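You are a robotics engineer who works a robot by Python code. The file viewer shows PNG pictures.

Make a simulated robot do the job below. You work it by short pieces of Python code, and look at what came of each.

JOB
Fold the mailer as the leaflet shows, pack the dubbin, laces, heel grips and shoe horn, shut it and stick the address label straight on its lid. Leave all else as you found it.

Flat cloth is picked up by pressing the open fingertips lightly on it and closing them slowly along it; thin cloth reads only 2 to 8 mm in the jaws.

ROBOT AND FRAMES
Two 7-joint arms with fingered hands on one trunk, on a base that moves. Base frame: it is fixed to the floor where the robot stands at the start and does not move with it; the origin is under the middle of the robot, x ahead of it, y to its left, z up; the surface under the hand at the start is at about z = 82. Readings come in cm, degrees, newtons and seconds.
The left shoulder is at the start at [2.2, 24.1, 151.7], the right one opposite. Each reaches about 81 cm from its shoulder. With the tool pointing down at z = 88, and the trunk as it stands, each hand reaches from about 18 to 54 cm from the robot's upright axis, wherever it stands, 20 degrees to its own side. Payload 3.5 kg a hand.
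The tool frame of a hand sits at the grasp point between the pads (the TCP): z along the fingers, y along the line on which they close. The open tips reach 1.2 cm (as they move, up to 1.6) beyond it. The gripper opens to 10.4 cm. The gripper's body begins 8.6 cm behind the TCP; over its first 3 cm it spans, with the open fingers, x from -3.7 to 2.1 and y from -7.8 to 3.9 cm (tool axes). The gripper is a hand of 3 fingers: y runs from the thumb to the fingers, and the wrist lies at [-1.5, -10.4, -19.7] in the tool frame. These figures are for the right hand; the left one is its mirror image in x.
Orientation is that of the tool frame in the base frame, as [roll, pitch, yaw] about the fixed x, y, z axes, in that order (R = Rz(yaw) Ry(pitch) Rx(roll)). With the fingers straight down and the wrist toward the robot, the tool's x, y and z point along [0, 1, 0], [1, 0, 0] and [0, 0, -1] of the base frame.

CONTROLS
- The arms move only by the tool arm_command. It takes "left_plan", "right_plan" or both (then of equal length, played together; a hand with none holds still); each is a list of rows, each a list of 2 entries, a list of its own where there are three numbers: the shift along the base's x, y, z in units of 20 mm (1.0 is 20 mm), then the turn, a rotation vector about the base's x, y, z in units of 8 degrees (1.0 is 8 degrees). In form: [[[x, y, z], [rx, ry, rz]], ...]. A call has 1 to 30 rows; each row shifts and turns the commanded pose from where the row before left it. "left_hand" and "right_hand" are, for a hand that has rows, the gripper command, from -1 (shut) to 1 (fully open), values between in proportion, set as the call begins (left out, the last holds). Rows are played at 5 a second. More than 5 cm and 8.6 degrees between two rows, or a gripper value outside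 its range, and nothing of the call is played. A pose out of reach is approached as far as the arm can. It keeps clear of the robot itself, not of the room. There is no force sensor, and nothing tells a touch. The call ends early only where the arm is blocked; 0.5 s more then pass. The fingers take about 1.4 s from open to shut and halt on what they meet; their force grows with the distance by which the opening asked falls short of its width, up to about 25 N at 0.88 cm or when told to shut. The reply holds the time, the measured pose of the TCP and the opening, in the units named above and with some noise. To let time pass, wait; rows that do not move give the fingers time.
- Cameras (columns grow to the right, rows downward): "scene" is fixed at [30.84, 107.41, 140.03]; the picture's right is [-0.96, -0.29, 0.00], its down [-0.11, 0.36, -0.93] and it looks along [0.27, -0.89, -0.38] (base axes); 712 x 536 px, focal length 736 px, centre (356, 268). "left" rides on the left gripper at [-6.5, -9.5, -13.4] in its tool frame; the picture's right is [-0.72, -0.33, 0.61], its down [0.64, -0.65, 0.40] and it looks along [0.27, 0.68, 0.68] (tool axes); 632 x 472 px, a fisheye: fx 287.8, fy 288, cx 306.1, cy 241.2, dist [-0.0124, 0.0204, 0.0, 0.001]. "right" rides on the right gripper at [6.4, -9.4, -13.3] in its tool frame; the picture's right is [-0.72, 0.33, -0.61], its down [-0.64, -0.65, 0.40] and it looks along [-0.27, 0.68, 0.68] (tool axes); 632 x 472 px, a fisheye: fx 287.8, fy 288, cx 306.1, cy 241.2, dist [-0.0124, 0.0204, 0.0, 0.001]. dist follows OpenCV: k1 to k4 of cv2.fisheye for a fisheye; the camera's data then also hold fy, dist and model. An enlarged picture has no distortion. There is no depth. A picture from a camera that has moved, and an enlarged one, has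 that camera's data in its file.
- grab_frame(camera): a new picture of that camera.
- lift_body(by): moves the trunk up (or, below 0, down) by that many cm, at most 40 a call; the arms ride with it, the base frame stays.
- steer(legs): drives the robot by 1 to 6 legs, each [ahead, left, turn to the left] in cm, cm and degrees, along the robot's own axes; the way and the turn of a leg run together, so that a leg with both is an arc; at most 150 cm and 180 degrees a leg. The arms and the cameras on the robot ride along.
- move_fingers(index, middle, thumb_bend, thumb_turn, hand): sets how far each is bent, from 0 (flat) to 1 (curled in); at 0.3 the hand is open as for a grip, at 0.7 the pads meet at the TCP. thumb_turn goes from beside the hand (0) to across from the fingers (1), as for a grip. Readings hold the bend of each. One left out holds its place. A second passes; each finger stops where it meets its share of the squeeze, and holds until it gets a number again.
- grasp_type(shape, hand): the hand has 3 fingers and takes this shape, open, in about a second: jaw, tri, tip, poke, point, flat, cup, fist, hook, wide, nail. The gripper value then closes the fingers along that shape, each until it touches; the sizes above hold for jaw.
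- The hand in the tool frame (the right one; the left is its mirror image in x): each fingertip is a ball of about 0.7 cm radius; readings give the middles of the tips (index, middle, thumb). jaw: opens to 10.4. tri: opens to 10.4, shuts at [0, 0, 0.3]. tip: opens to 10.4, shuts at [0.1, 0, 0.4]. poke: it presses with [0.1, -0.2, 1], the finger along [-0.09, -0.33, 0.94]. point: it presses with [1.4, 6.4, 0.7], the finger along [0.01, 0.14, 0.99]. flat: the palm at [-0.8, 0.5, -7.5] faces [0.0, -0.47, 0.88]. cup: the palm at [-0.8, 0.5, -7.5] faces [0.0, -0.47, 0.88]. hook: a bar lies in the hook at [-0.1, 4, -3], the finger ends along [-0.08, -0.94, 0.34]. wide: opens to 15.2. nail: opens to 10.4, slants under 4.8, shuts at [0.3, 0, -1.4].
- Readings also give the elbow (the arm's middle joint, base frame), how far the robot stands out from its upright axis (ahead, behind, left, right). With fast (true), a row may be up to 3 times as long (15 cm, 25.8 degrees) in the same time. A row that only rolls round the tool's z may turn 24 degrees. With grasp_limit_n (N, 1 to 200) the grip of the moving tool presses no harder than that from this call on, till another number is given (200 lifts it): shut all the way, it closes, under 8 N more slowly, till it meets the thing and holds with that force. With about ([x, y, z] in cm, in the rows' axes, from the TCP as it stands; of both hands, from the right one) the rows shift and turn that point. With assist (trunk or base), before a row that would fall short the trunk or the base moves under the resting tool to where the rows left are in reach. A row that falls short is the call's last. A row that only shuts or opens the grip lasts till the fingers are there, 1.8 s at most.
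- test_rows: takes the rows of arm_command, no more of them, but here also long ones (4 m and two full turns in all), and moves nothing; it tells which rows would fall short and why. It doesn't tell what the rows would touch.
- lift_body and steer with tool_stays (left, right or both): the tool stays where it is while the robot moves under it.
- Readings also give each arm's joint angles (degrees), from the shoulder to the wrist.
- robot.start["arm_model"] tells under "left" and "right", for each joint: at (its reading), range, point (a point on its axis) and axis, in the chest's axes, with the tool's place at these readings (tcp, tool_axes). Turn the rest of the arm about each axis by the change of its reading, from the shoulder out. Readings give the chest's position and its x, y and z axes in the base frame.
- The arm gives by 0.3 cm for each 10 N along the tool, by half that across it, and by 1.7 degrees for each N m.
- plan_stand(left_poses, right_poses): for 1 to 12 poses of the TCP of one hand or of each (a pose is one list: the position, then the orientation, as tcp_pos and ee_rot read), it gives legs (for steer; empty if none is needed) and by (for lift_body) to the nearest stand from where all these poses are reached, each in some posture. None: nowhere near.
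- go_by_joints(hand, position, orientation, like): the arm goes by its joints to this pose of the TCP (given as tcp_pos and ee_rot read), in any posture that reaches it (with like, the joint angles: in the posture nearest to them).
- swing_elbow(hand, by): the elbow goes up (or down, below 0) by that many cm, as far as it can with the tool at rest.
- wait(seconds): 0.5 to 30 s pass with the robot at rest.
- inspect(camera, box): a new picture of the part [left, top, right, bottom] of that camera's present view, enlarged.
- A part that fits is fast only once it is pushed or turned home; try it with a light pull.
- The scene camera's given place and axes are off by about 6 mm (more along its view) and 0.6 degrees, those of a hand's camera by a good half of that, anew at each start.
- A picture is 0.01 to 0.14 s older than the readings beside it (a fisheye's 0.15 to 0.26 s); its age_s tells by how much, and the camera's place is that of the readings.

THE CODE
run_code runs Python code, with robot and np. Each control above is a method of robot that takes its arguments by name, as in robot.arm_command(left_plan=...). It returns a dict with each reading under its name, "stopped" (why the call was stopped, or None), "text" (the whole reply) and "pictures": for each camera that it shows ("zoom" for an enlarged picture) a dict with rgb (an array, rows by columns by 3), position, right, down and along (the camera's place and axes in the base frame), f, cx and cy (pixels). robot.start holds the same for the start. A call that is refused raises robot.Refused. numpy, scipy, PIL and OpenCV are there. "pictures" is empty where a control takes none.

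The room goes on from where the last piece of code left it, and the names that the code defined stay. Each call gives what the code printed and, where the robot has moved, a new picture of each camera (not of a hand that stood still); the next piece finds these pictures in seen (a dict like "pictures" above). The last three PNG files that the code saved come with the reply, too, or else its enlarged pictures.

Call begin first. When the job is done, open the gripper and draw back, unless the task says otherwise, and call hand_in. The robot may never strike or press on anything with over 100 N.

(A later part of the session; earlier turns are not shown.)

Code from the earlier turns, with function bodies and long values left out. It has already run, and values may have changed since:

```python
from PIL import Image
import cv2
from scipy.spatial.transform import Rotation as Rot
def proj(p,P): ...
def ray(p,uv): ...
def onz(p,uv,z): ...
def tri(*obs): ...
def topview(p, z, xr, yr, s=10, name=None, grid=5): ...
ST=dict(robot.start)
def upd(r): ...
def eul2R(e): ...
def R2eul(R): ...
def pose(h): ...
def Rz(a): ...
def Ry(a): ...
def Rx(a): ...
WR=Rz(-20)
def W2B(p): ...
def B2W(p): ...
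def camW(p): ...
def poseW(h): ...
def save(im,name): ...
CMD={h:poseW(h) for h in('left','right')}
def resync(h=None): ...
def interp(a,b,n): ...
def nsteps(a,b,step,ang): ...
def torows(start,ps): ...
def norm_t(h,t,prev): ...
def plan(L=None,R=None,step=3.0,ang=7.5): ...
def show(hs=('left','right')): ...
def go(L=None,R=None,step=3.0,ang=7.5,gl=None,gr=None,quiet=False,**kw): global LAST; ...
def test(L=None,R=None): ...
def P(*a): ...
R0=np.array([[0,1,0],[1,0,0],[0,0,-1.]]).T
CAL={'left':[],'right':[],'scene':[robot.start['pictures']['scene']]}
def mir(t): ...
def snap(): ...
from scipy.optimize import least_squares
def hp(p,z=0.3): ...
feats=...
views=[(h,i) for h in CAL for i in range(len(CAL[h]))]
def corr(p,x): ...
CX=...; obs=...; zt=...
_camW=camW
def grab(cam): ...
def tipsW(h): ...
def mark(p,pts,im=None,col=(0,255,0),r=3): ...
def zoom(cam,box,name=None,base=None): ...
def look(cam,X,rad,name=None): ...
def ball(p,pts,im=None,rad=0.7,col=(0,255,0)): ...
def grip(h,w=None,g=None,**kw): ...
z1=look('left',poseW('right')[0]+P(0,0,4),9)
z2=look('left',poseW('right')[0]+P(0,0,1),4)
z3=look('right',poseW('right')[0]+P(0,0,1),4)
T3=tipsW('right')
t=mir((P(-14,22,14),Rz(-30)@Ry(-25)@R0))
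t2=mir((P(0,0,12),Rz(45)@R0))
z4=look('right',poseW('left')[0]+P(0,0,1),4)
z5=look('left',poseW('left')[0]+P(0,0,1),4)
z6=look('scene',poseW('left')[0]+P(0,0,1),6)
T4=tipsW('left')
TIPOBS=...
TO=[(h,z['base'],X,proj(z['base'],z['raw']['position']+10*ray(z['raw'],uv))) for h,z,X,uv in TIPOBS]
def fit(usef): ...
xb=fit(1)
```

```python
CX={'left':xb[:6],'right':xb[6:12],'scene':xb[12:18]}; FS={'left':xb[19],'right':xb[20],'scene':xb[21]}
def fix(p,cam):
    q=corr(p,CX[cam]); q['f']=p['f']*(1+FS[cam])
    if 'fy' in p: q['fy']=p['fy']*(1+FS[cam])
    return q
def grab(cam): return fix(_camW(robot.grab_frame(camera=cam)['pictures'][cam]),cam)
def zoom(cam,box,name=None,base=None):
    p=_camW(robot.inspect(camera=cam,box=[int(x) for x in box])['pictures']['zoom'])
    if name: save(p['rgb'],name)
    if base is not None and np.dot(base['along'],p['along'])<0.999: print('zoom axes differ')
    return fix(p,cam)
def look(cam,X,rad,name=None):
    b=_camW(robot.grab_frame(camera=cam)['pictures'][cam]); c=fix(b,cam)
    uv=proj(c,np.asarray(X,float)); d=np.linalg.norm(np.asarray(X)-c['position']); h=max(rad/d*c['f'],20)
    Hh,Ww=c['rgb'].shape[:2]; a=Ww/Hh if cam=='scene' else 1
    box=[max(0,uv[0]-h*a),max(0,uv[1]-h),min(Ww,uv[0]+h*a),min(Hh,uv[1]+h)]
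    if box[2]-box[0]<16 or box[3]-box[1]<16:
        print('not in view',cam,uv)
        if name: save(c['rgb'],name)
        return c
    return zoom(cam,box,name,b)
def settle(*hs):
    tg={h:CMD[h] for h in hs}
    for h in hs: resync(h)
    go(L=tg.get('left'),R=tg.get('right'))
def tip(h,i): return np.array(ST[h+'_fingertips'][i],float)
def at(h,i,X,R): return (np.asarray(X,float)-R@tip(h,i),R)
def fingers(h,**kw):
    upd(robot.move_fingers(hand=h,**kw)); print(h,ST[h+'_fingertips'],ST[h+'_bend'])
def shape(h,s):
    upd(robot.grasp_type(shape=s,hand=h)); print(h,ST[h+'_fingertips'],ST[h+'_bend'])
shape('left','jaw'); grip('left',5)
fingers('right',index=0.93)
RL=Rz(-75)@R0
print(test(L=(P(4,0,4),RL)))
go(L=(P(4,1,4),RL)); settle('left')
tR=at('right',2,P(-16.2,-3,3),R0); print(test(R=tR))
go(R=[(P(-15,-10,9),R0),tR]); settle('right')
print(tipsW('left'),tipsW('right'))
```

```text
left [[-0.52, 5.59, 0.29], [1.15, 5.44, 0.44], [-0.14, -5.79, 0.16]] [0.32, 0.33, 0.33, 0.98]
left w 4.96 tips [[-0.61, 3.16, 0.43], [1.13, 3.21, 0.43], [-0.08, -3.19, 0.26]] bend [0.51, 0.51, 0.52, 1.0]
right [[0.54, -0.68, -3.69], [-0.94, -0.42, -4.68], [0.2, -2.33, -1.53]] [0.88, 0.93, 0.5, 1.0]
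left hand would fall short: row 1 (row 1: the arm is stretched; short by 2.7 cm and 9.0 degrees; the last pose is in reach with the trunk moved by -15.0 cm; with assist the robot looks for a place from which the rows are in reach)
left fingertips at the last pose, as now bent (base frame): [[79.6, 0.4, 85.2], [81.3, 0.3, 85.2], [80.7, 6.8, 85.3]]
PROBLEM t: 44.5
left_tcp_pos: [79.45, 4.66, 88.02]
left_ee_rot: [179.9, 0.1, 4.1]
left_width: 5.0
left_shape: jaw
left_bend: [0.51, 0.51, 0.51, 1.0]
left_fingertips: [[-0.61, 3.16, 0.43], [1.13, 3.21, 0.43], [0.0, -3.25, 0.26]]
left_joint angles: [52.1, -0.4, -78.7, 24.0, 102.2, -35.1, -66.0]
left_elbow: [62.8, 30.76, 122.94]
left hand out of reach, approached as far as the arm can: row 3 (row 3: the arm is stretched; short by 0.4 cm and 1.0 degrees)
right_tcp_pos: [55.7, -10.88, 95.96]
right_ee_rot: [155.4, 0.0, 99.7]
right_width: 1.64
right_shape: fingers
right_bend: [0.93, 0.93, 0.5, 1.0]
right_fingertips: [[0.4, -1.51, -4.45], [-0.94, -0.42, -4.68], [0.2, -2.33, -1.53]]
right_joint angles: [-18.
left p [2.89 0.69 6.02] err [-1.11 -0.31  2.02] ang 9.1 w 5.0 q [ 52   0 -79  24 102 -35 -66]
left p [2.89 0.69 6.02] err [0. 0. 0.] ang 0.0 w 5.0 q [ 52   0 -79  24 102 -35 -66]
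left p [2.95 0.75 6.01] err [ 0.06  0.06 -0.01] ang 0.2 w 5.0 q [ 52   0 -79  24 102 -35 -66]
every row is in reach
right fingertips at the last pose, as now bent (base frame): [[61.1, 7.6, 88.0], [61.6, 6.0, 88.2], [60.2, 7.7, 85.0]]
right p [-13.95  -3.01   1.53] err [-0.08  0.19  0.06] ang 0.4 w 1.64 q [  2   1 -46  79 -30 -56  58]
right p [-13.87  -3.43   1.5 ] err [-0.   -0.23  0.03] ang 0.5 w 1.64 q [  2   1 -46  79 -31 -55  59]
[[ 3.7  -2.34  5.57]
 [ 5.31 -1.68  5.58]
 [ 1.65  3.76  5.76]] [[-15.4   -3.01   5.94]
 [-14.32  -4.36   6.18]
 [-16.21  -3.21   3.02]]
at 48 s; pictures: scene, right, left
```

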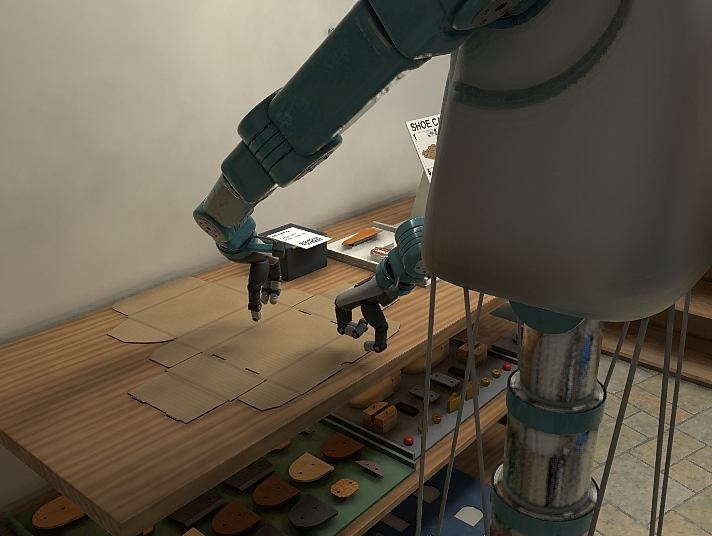

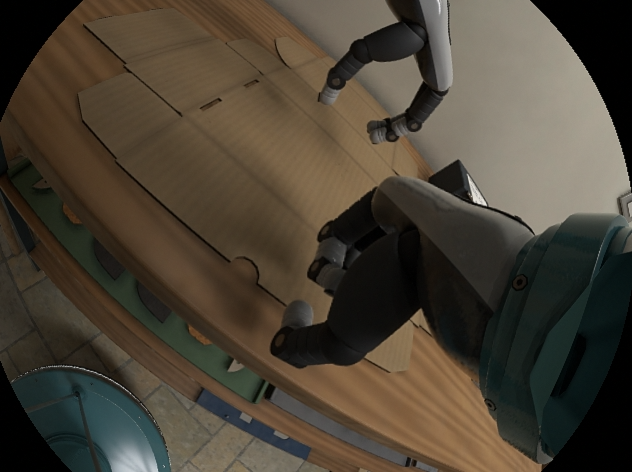

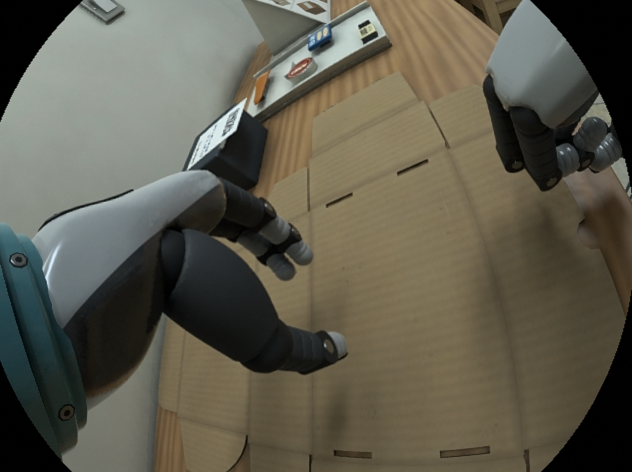

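```python
go(L=(P(0,4,9),None),R=(P(-14,-6,7),None))
r=upd(robot.lift_body(by=-14,tool_stays='both')); print(r['text']); resync()
AM=robot.start['arm_model']
def chestW():
    return B2W(ST['chest position']), WR.T@np.array(ST['chest axes']).T
def fk(h,q,full=False,ch=None):
    m=AM[h]; T=np.eye(4); pts=[];axs=[]
    for i in range(7):
        a=np.array(m['axis'][i]);a=a/np.linalg.norm(a); p=np.array(m['point'][i])
        pts.append(T[:3,:3]@p+T[:3,3]); axs.append(T[:3,:3]@a)
        A=np.eye(4); A[:3,:3]=Rot.from_rotvec(a*np.radians(q[i]-m['at'][i])).as_matrix(); A[:3,3]=p-A[:3,:3]@p; T=T@A
    c,C=chestW() if ch is None else ch
    X=C@(T[:3,:3]@np.array(m['tcp'])+T[:3,3])+c; R=C@T[:3,:3]@np.array(m['tool_axes']).T
    if full: return X,R,np.array(pts)@C.T+c,np.array(axs)@C.T
    return X,R
for h in('left','right'):
    X,R=fk(h,ST[h+'_joint angles']); print(X,poseW(h)[0],np.degrees(Rot.from_matrix(R@poseW(h)[1].T).magnitude()))
print(chestW())
```

```text
left p [0.14 4.09 9.01] err [0.14 0.09 0.01] ang 0.4 w 5.0 q [ 57  19 -93  59  91 -29 -37]
right p [-13.92  -6.05   6.97] err [ 0.08 -0.05 -0.03] ang 0.6 w 1.64 q [  0   8 -46  97 -24 -65  52]
t: 51.8
left_tcp_pos: [78.01, 8.85, 91.05]
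left_ee_rot: [-179.9, -0.2, 4.0]
left_width: 5.0
left_shape: jaw
left_bend: [0.51, 0.51, 0.51, 1.0]
left_fingertips: [[-0.61, 3.16, 0.43], [1.13, 3.21, 0.43], [0.0, -3.25, 0.26]]
left_joint angles: [74.8, 32.4, -94.7, 90.8, 76.9, -38.6, -6.9]
left_elbow: [72.07, 45.38, 118.26]
right_tcp_pos: [61.26, 4.03, 89.17]
right_ee_rot: [179.6, 0.1, 69.7]
right_width: 1.64
right_shape: fingers
right_bend: [0.93, 0.93, 0.5, 1.0]
right_fingertips: [[0.4, -1.51, -4.45], [-0.94, -0.42, -4.68], [0.2, -2.33, -1.53]]
right_joint angles: [3.3, 5.6, -45.6, 124.4, -23.2, -92.2, 40.1]
right_elbow: [28.13, -5.27, 97.66]
trunk travel left (down, up): [-37.1, 38.3]
robot x, y, heading: [30.51, 20.01, -20.2]
stands out: [52.8, 24.0, 44.4, 32.4]
chest position: [33.38, 19.43, 127.87]
chest axes: [[0.9359, -0.344, -0.076], [0.345, 0.9386, 0.0], [0.0713, -0.0262, 0.9971]]
[0.11 4.23 8.88] [0.1  4.13 9.05] 0.06369995528589882
[-14.02  -6.01   7.07] [-13.99  -6.12   7.17] 0.13396312856841244
(array([-45.45,  -1.19,  45.87]), array([[ 1.  ,  0.  ,  0.08],
       [-0.  ,  1.  , -0.  ],
       [-0.08,  0.  ,  1.  ]]))
at 52 s; pictures: scene, right, left
```

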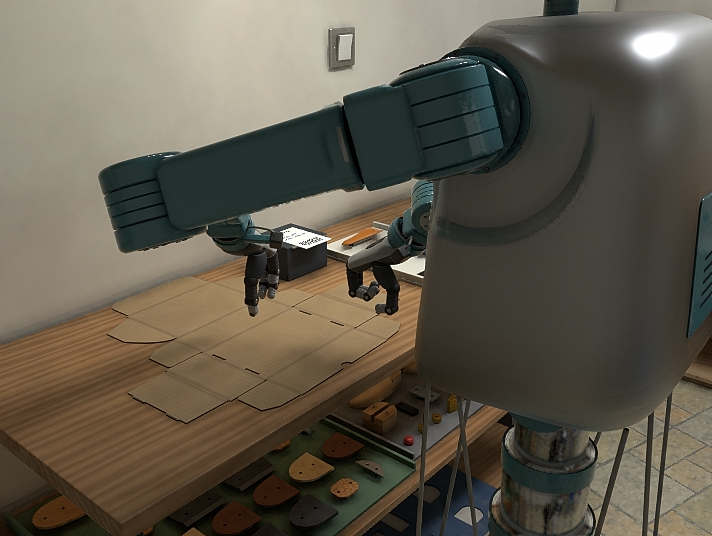

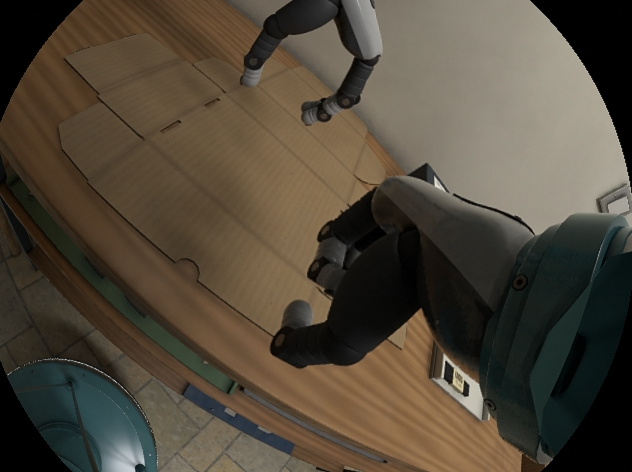

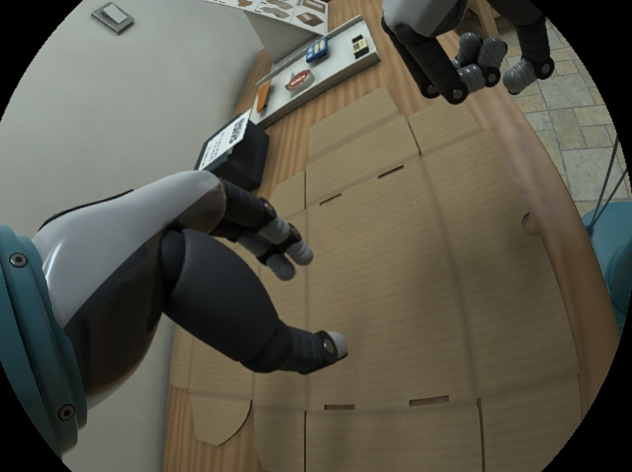

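```python
_go=go
def reach(L=None,R=None,step=3.0,ang=7.5):
    out=plan(L,R,step,ang); n=len(next(iter(out.values())))
    idx=sorted(set(np.linspace(0,n-1,min(n,30)).round().astype(int)))
    r=robot.test_rows(**{h+'_plan':torows(CMD[h],[out[h][i] for i in idx]) for h in out})
    return r['text']
def go(L=None,R=None,**kw):
    s=reach(L,R)
    if not s.startswith('every'): raise RuntimeError('UNREACHABLE '+s)
    if not _go(L,R,**kw): raise RuntimeError('move failed')
RL=Rz(-60)@R0
go(L=(P(3,0,3),RL)); settle('left')
for z in(1.9,1.7,1.5,1.3,1.1,0.9):
    go(L=P(3,0,z),quiet=True); print(z,poseW('left')[0],tipsW('left')[:,2],ST['left_fingertips'])
```

```text
left p [ 2.88 -0.09  2.9 ] err [-0.12 -0.09 -0.1 ] ang 0.5 w 5.0 q [ 69  20 -95  73  73 -34  -5]
left p [ 3.15 -0.05  3.09] err [ 0.15 -0.05  0.09] ang 0.4 w 5.0 q [ 69  20 -95  73  72 -34  -3]
1.9 [ 3.1  -0.02  1.93] [1.51 1.52 1.66] [[-0.61, 3.16, 0.43], [1.13, 3.21, 0.43], [0.0, -3.25, 0.26]]
1.7 [ 3.22 -0.04  1.72] [1.3  1.31 1.44] [[-0.61, 3.16, 0.43], [1.13, 3.21, 0.43], [0.0, -3.25, 0.26]]
1.5 [3.19 0.   1.47] [1.06 1.06 1.19] [[-0.61, 3.16, 0.43], [1.13, 3.21, 0.43], [0.0, -3.25, 0.26]]
1.3 [ 3.21 -0.02  1.45] [1.03 1.04 1.18] [[-0.61, 3.16, 0.43], [1.13, 3.21, 0.43], [0.0, -3.25, 0.26]]
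1.1 [ 3.09 -0.02  1.49] [1.06 1.07 1.19] [[-0.61, 3.16, 0.43], [1.13, 3.21, 0.43], [0.0, -3.4, 0.29]]
0.9 [ 3.11 -0.05  1.47] [1.04 1.05 1.18] [[-0.61, 3.16, 0.43], [1.13, 3.21, 0.43], [0.0, -3.4, 0.29]]
at 56 s; pictures: scene, left
```

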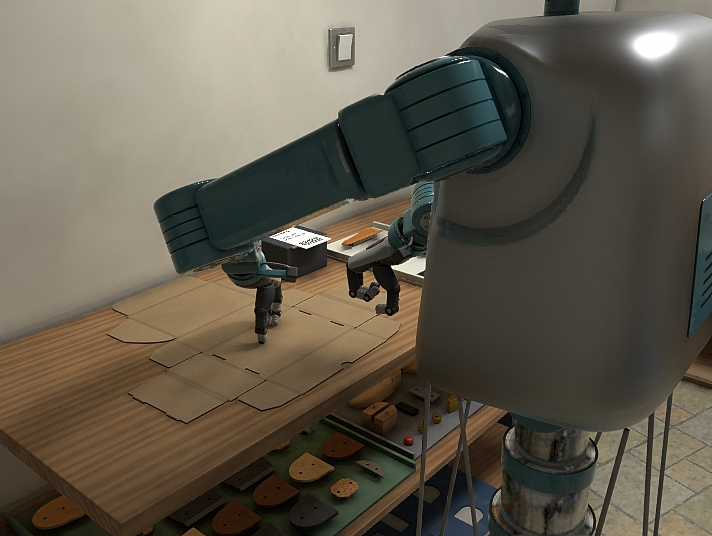

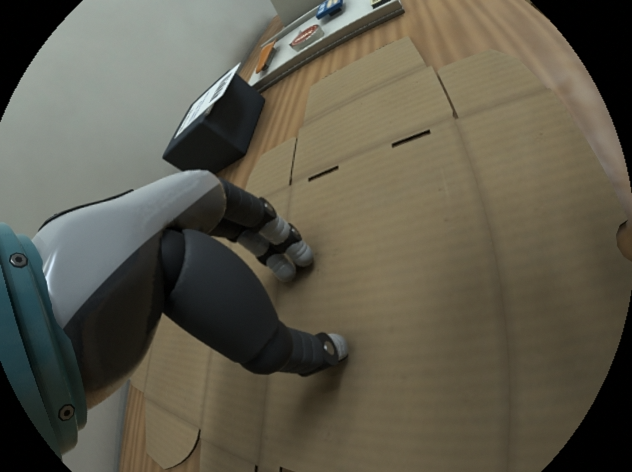

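```python
go(L=P(3,0,1.0))
go(R=at('right',2,P(-16,-3,2),R0)); settle('right')
for z in(1.3,1.1,0.95,0.8,0.65):
    go(R=at('right',2,P(-16,-3,z),R0),quiet=True); print(z,tipsW('right')[2],ST['right_fingertips'][2])
look('right',P(-15,-3,0.5),3,'a.png'); look('left',P(-15,-3,0.5),4,'b.png'); look('scene',P(-15,-3,0.5),4,'c.png')
```

```text
left p [ 3.12 -0.06  1.48] err [ 0.12 -0.06  0.48] ang 0.4 w 5.12 q [ 67  18 -94  70  73 -32  -6]
right p [-13.76  -3.23   0.21] err [-0.09 -0.03 -0.26] ang 0.4 w 1.64 q [  4   6 -50 110 -25 -81  49]
right p [-13.61  -3.15   0.63] err [0.06 0.05 0.16] ang 0.3 w 1.64 q [  5   5 -50 110 -24 -82  48]
1.3 [-15.98  -2.95   1.3 ] [0.2, -2.33, -1.53]
1.1 [-16.    -2.97   1.19] [0.2, -2.33, -1.53]
0.95 [-15.9   -3.09   1.03] [0.2, -2.33, -1.53]
0.8 [-15.97  -2.93   0.94] [0.2, -2.33, -1.53]
0.65 [-15.95  -3.     0.73] [0.2, -2.33, -1.53]
at 62 s; pictures: scene, right, a.png, b.png, c.png
```

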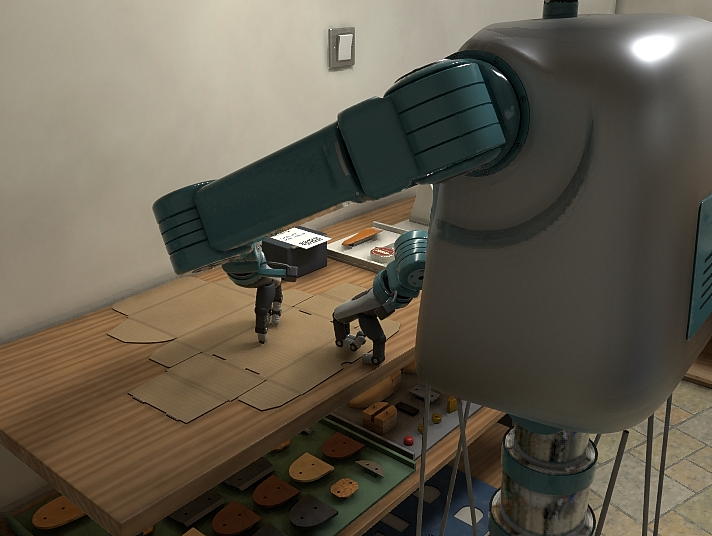

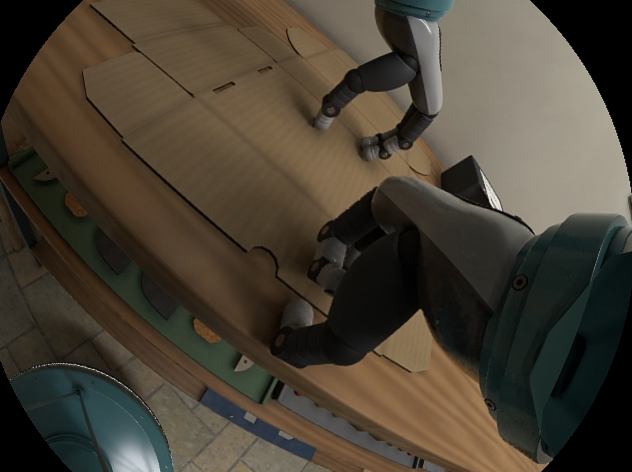

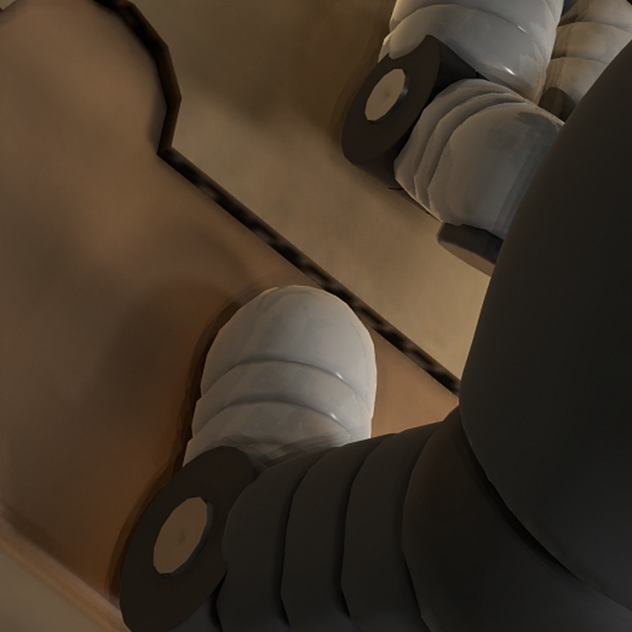

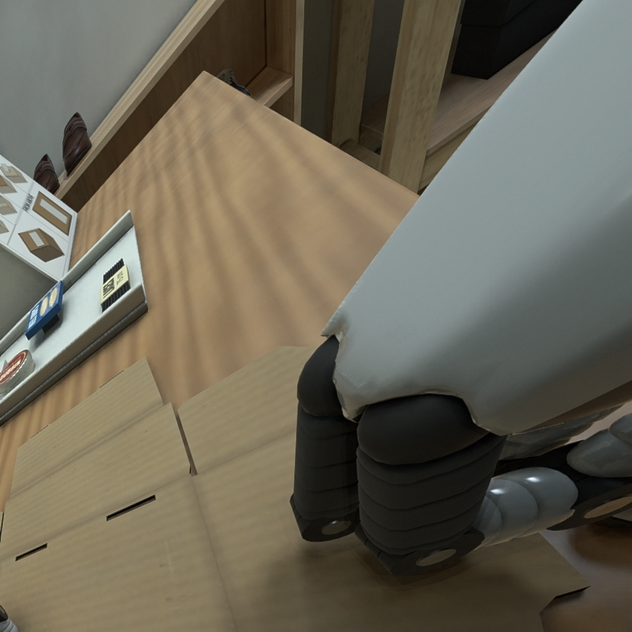

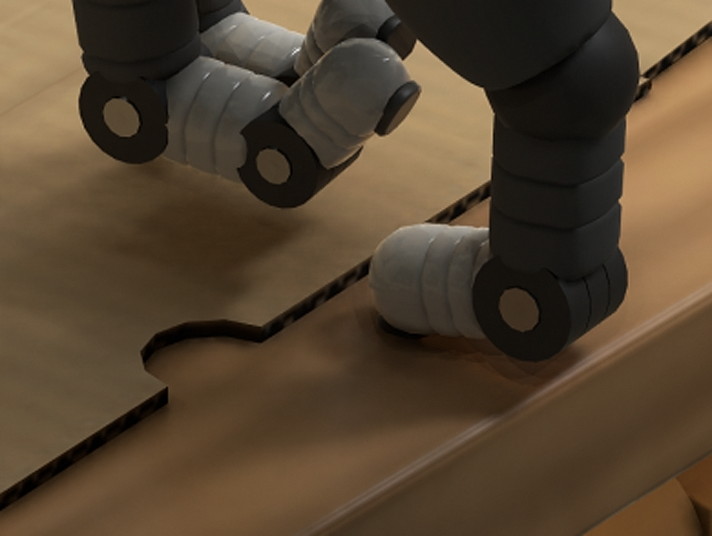

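```python
for u,z in((-16,0.5),(-15.5,0.5),(-15.2,0.5),(-14.95,0.5),(-14.7,0.5)):
    go(R=at('right',2,P(u,-3,z),R0),quiet=True); print(u,z,tipsW('right')[2],ST['right_fingertips'][2],poseW('left')[0])
look('right',P(-15,-3,0.5),3,'a.png');  look('scene',P(-15,-3,0.5),4,'c.png')
```

```text
-16 0.5 [-15.98  -2.98   0.69] [0.2, -2.33, -1.53] [ 3.3  -0.18  1.42]
-15.5 0.5 [-15.55  -2.97   0.96] [0.17, -2.3, -1.65] [ 3.36 -0.15  1.49]
-15.2 0.5 [-15.31  -2.87   0.77] [0.17, -2.3, -1.65] [ 3.34 -0.14  1.48]
-14.95 0.5 [-14.99  -2.89   0.84] [0.17, -2.3, -1.65] [ 3.32 -0.11  1.53]
-14.7 0.5 [-15.07  -2.72   0.83] [0.28, -2.44, -1.57] [ 3.19 -0.15  1.5 ]
at 65 s; pictures: scene, right, a.png, c.png
```

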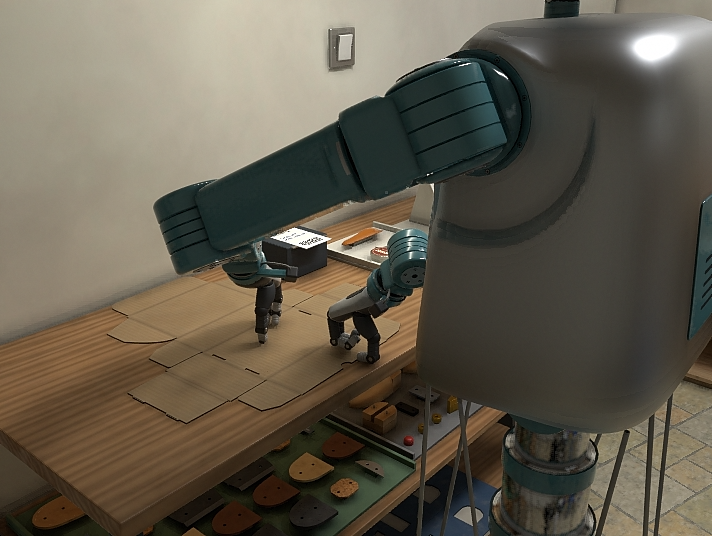

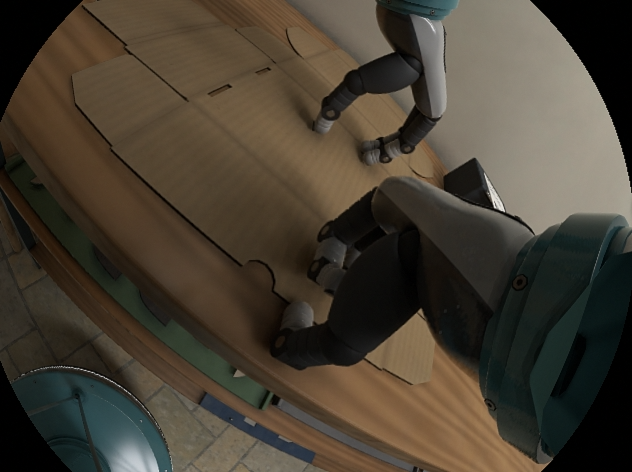

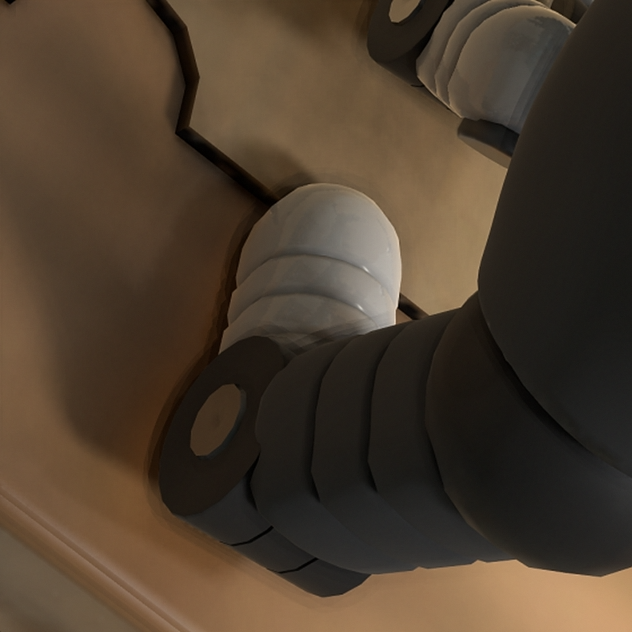

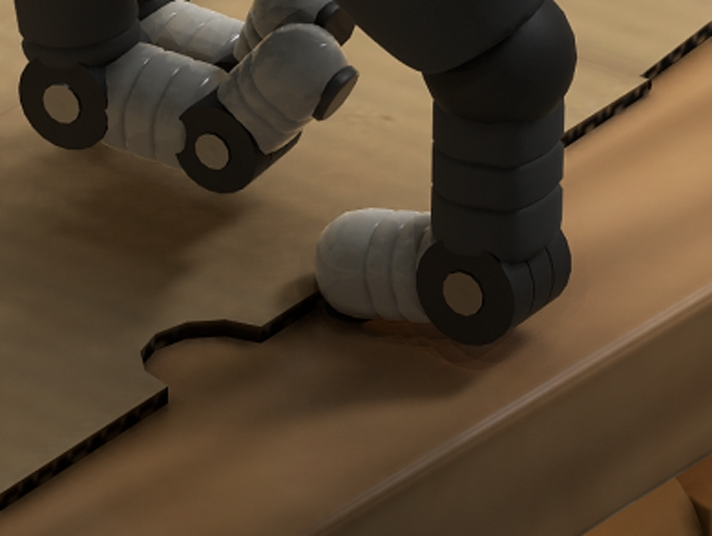

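```python
def rotabout(t,c,axis,deg):
    Q=Rot.from_rotvec(np.asarray(axis,float)*np.radians(deg)).as_matrix(); c=np.asarray(c,float)
    return (c+Q@(t[0]-c),Q@t[1])
t0=CMD['right']; X0=t0[0]+t0[1]@tip('right',2)
def arcpt(X,c,axis,deg): return rotabout((X,np.eye(3)),c,axis,deg)[0]
go(R=[t0[0]+arcpt(X0,P(-7.3,0,0.2),(0,1,0),a)-X0 for a in(2,4,6,9,12,15)])
print(tipsW('right')[2])
look('right',P(-15,-3,2),4,'a.png');  look('scene',P(-12,-3,1.5),10,'c.png')
```

```text
right p [-11.99  -3.1    0.89] err [0.09 0.07 0.1 ] ang 0.4 w 1.65 q [  7   5 -49 108 -22 -82  48]
[-14.33  -2.88   2.36]
at 67 s; pictures: scene, right, a.png, c.png
```

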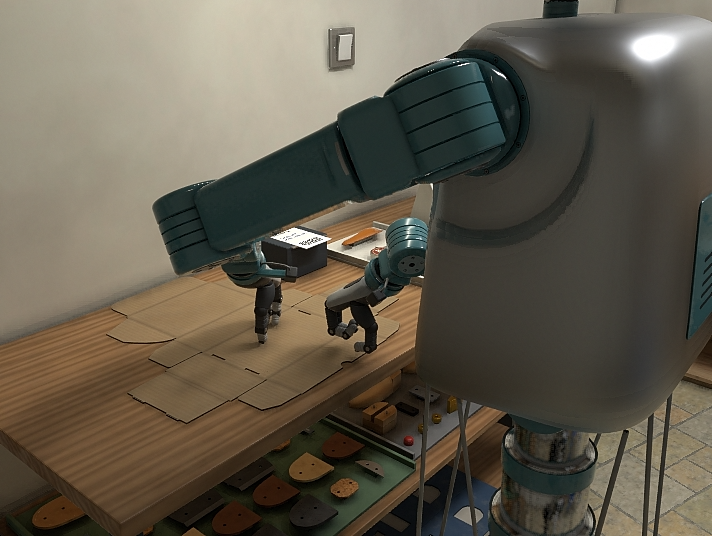

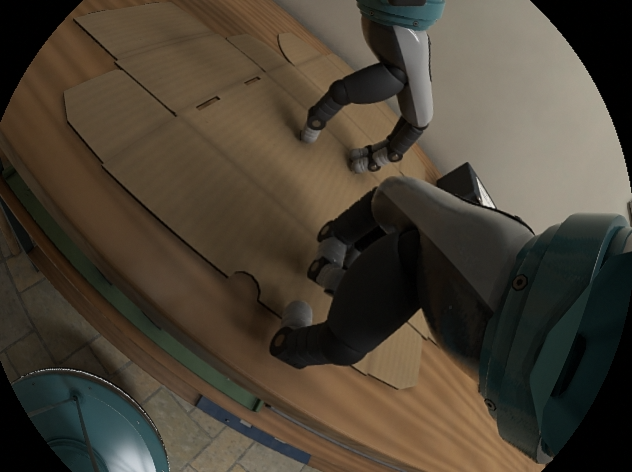

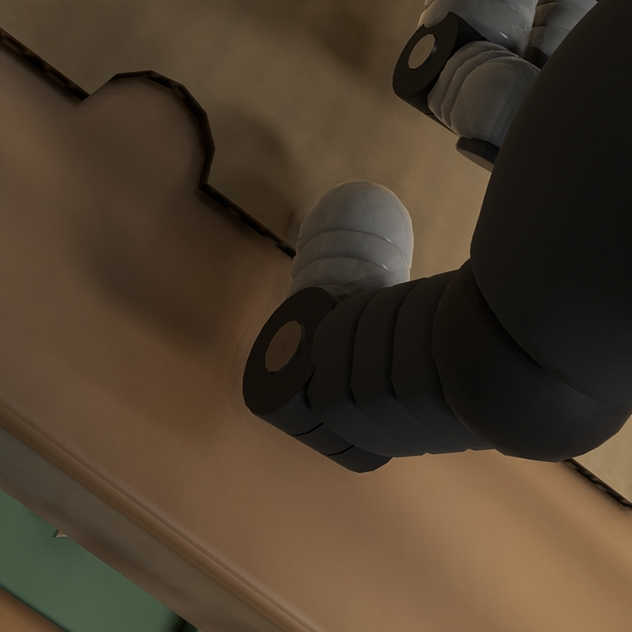

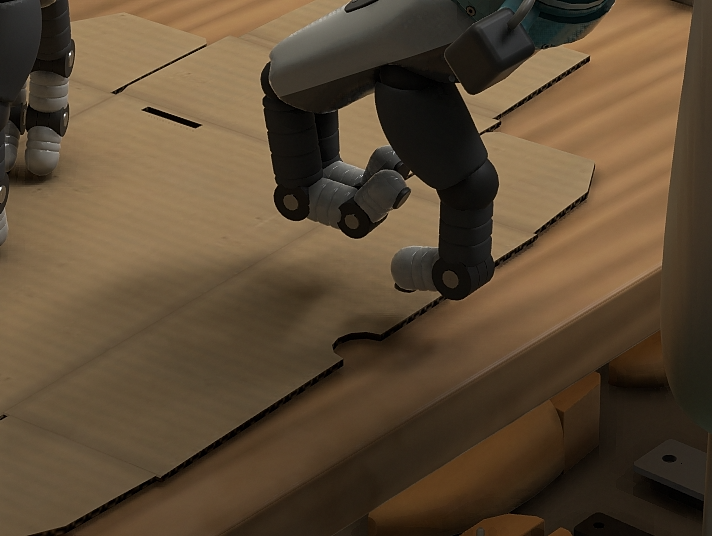

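```python
go(R=[P(-14,-5,6),(P(-14,-22,10),Rz(30)@R0)])
go(L=P(3,0,1.2))
go(L=P(-5,0,1.2),step=0.8)
pl=grab('left'); pr=grab('right')
topview(pr,0.33,(-28,32),(-30,30),12,'a.png'); topview(grab('scene'),0.33,(-28,32),(-30,30),12,'b.png')
```

```text
right p [-14.14 -21.95  10.26] err [-0.14  0.05  0.26] ang 0.5 w 1.65 q [  2  51 -24 137  33 -68  20]
left p [ 3.19 -0.09  1.52] err [ 0.19 -0.09  0.32] ang 0.4 w 4.96 q [ 67  19 -94  70  72 -32  -6]
left p [-4.52 -0.04  1.44] err [ 0.48 -0.04  0.24] ang 0.4 w 5.02 q [ 62  27 -94  92  48 -38  18]
at 72 s; pictures: scene, right, left, a.png, b.png
```

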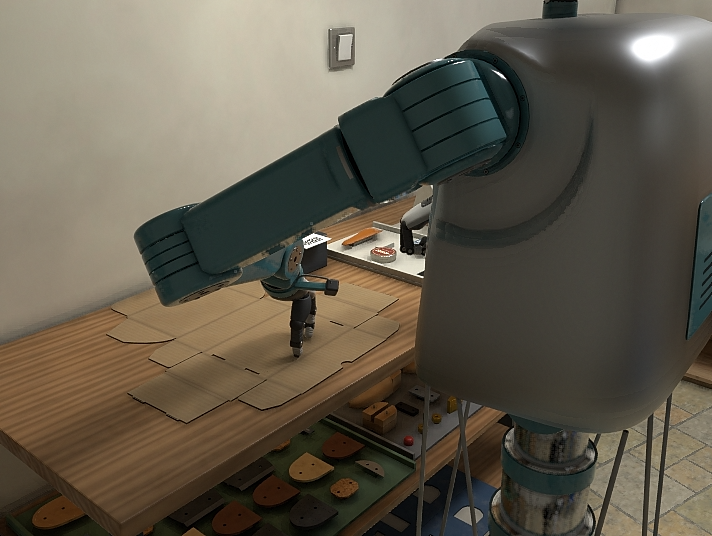

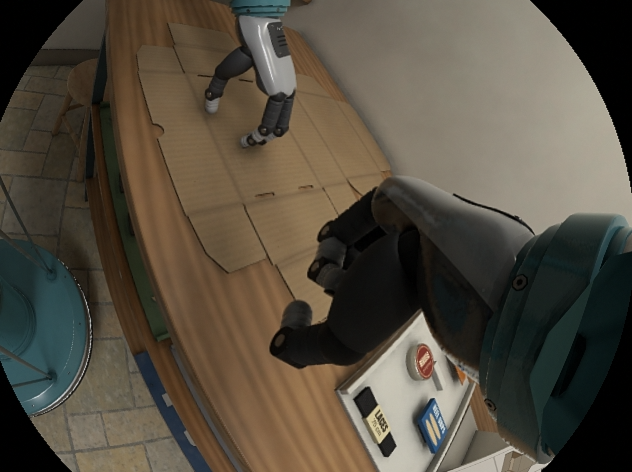

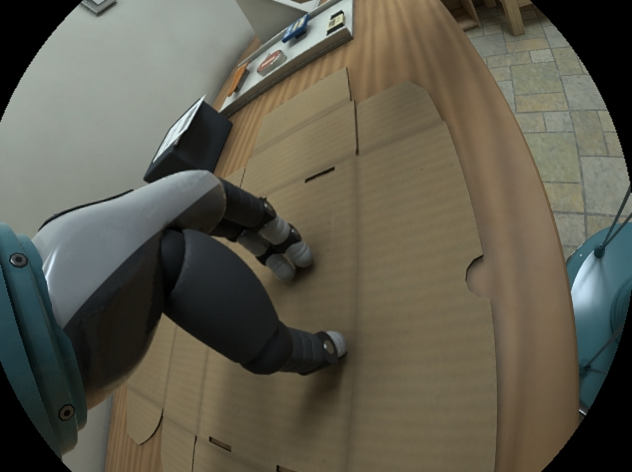

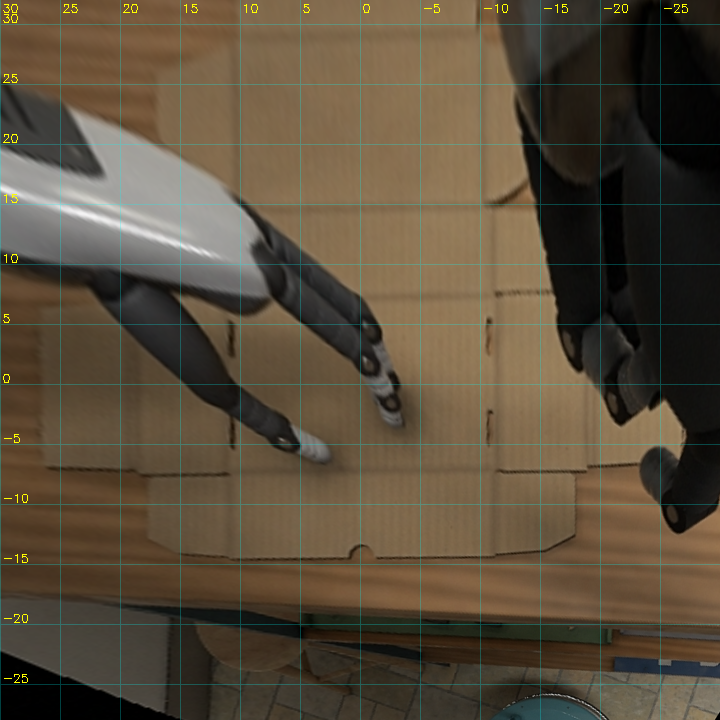

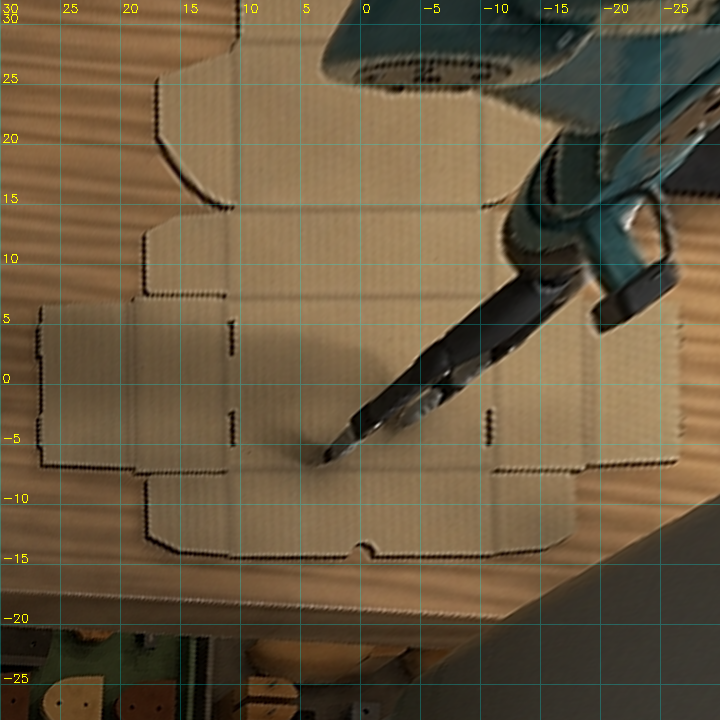

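```python
go(L=[P(-5,0,4),(P(-2,0,12),Rz(-50)@R0)],R=(P(-14,-24,14),Rz(30)@Ry(-25)@R0))
ims=[]; FT={}
for b in(0.0,0.15,0.3,0.45,0.6):
    upd(robot.move_fingers(hand='left',index=b,middle=b,thumb_bend=b,thumb_turn=1.0)); upd(robot.wait(seconds=0.6)); FT[b]=ST['left_fingertips']; print(b,ST['left_fingertips'],ST['left_bend'])
    z=look('right',poseW('left')[0]+P(0,0,4),12); ims.append(cv2.resize(ball(z,tipsW('left')),(520,520)))
shape('left','point'); upd(robot.wait(seconds=0.8)); print(ST['left_fingertips'],ST['left_bend'])
z=look('right',poseW('left')[0]+P(0,0,4),12); ims.append(cv2.resize(ball(z,tipsW('left')),(520,520)))
save(np.vstack([np.hstack(ims[:3]),np.hstack(ims[3:])]),'a.png')
```

```text
left p [-1.88 -0.   12.  ] err [ 0.12 -0.   -0.  ] ang 0.4 w 4.99 q [ 71  29 -88 103  50 -53  31]
right p [-14.01 -24.    14.24] err [-0.01  0.    0.24] ang 0.5 w 1.65 q [-32  56   0 141  25 -29  20]
0.0 [[-1.16, 9.62, -2.55], [1.1, 10.1, -1.51], [-0.25, -7.72, -0.8]] [0.0, 0.04, 0.08, 1.0]
0.15 [[-0.8, 7.89, -0.92], [1.14, 8.48, -0.28], [-0.07, -7.09, -0.39]] [0.16, 0.15, 0.13, 1.0]
0.3 [[-0.64, 5.93, 0.33], [1.17, 6.03, 0.35], [-0.02, -5.84, 0.24]] [0.3, 0.3, 0.34, 0.97]
0.45 [[-0.63, 4.32, 0.54], [1.1, 3.96, 0.44], [0.05, -4.09, 0.24]] [0.42, 0.45, 0.44, 0.99]
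0.6 [[-0.59, 2.15, 0.38], [0.99, 2.0, 0.33], [0.04, -2.0, 0.34]] [0.6, 0.6, 0.61, 1.0]
left [[-1.41, 6.64, -0.13], [0.96, -0.88, -5.47], [-1.84, 3.25, -2.78]] [0.26, 0.98, 1.0, 0.6]
[[-1.43, 6.21, 0.02], [0.99, -0.7, -5.78], [-1.79, 3.12, -2.64]] [0.29, 1.0, 0.99, 0.87]
at 85 s; pictures: scene, right, left, a.png
```

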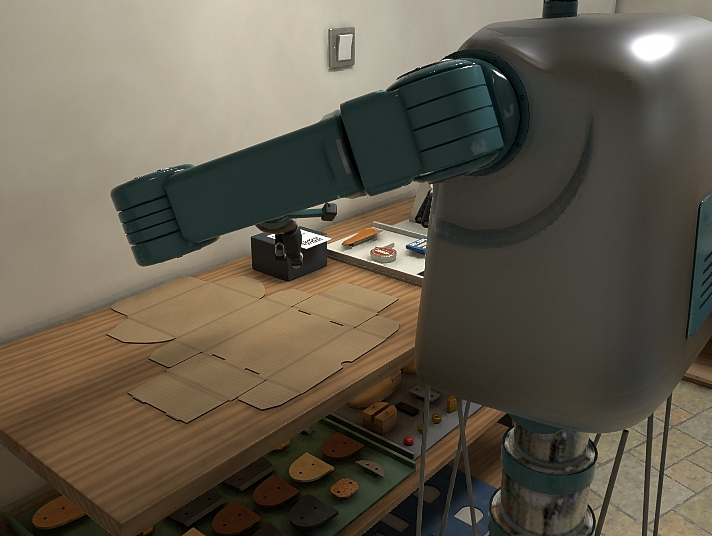

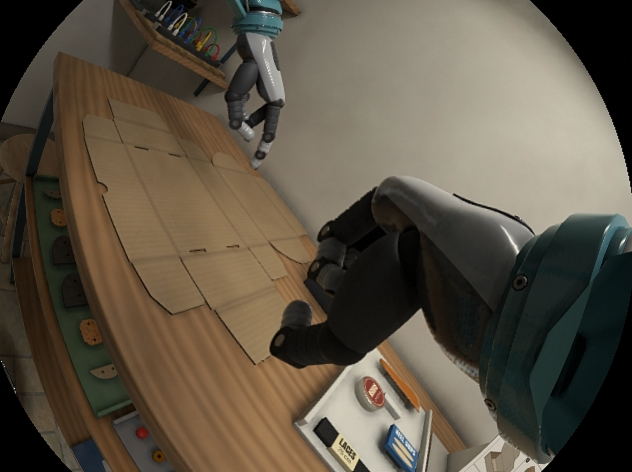

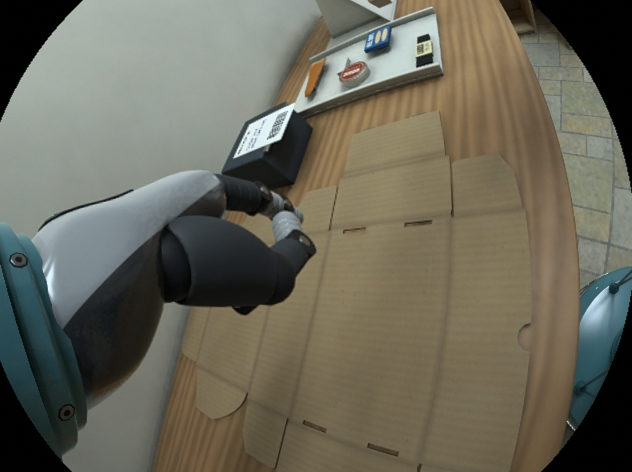

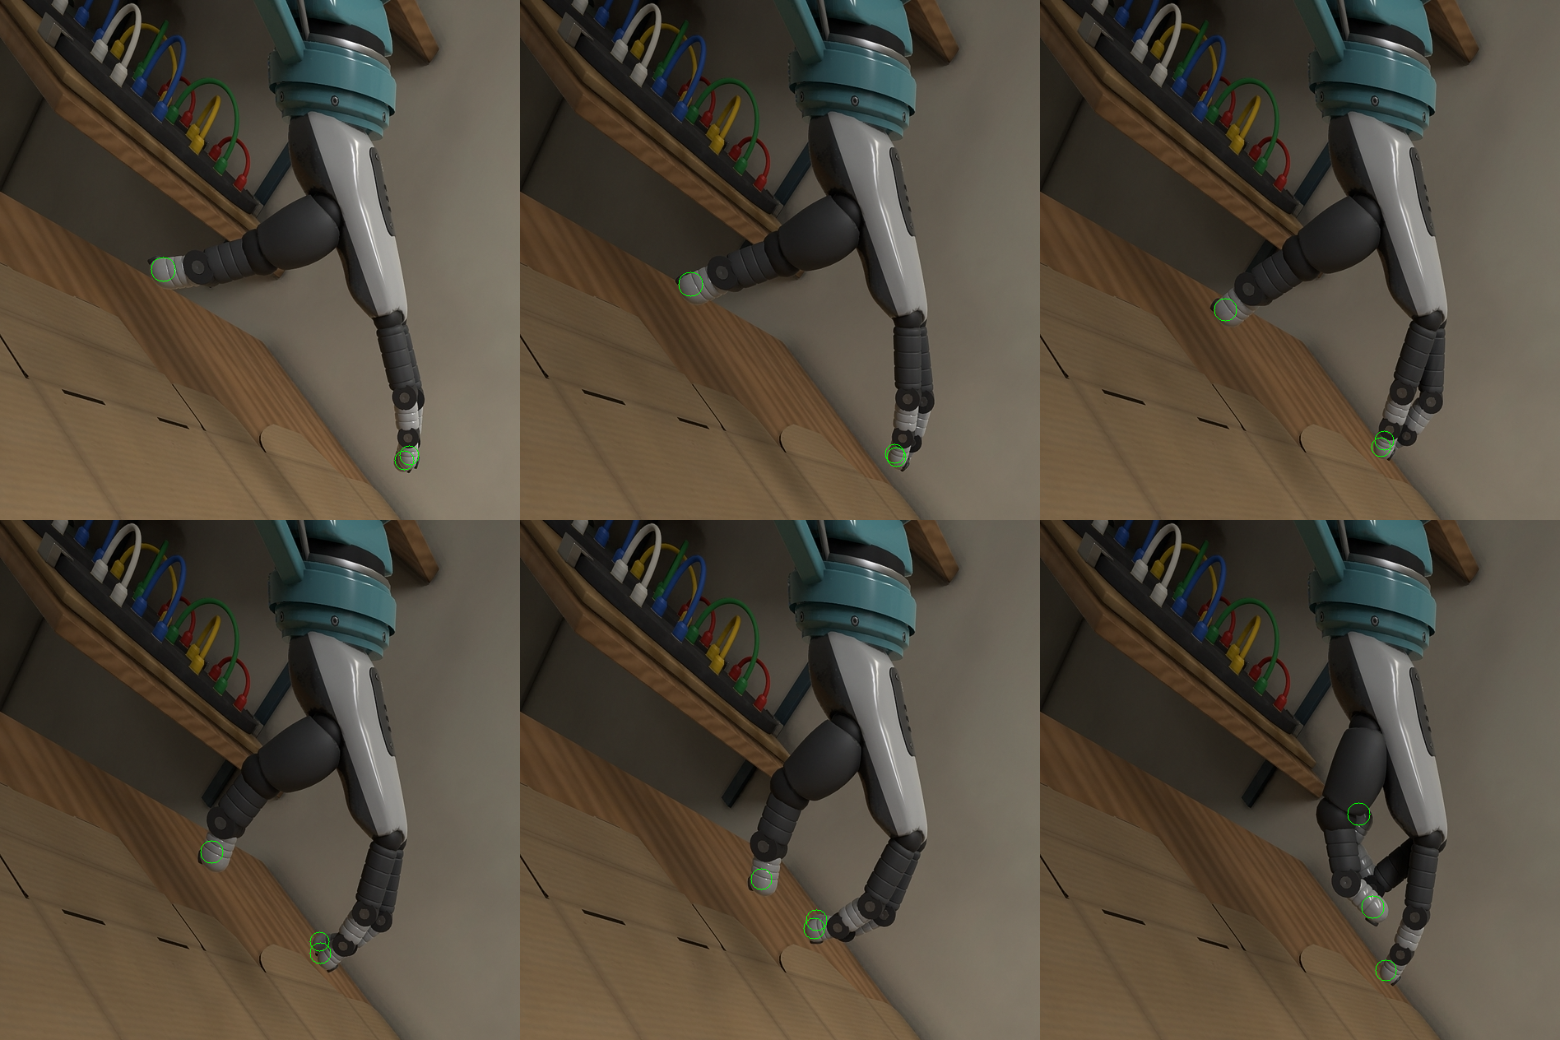

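```python
shape('left','jaw'); fingers('left',index=0.2,middle=0.17,thumb_bend=0.2,thumb_turn=1.0); upd(robot.wait(seconds=0.5)); print(ST['left_fingertips'])
go(L=(P(3,0,2.5),Rz(-50)@R0)); settle('left')
for z in(1.2,0.9,0.6):
    go(L=P(3,0,z),quiet=True); print(z,poseW('left')[0],tipsW('left')[:,2],ST['left_fingertips'])
go(L=P(0,0,0.6),step=0.6); print(tipsW('left'))
topview(grab('scene'),0.33,(-28,32),(-30,30),12,'b.png')
```

```text
left [[-0.64, 5.59, 0.44], [1.05, 5.51, 0.44], [-0.28, -5.46, 0.35]] [0.31, 0.33, 0.33, 0.97]
left [[-0.85, 7.08, -0.29], [1.1, 8.05, -0.07], [-0.04, -6.79, -0.17]] [0.21, 0.17, 0.15, 0.99]
[[-0.85, 7.08, -0.29], [1.1, 8.05, -0.07], [-0.04, -6.79, -0.17]]
left p [ 3.26 -0.11  2.53] err [ 0.26 -0.11  0.03] ang 0.3 w 12.41 q [ 66  20 -92  77  55 -37  17]
left p [ 2.93 -0.04  2.39] err [-0.07 -0.04 -0.11] ang 0.4 w 12.41 q [ 66  21 -92  77  55 -37  17]
1.2 [2.94 0.05 1.1 ] [1.39 1.16 1.27] [[-0.85, 7.08, -0.29], [1.1, 8.05, -0.07], [-0.04, -6.79, -0.17]]
0.9 [3.01 0.07 0.88] [1.17 0.94 1.05] [[-0.85, 7.08, -0.29], [1.1, 8.05, -0.07], [-0.04, -6.79, -0.17]]
0.6 [2.93 0.28 0.88] [1.15 0.92 0.99] [[-0.85, 7.08, -0.29], [1.1, 8.05, -0.07], [-0.42, -6.37, -0.09]]
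left p [ 0.08 -0.02  0.98] err [ 0.08 -0.02  0.38] ang 0.4 w 11.49 q [ 62  23 -91  82  48 -38  22]
[[ 3.96 -6.01  1.23]
 [ 6.11 -5.51  1.18]
 [-3.97  4.34  0.81]]
at 93 s; pictures: scene, left, b.png
```

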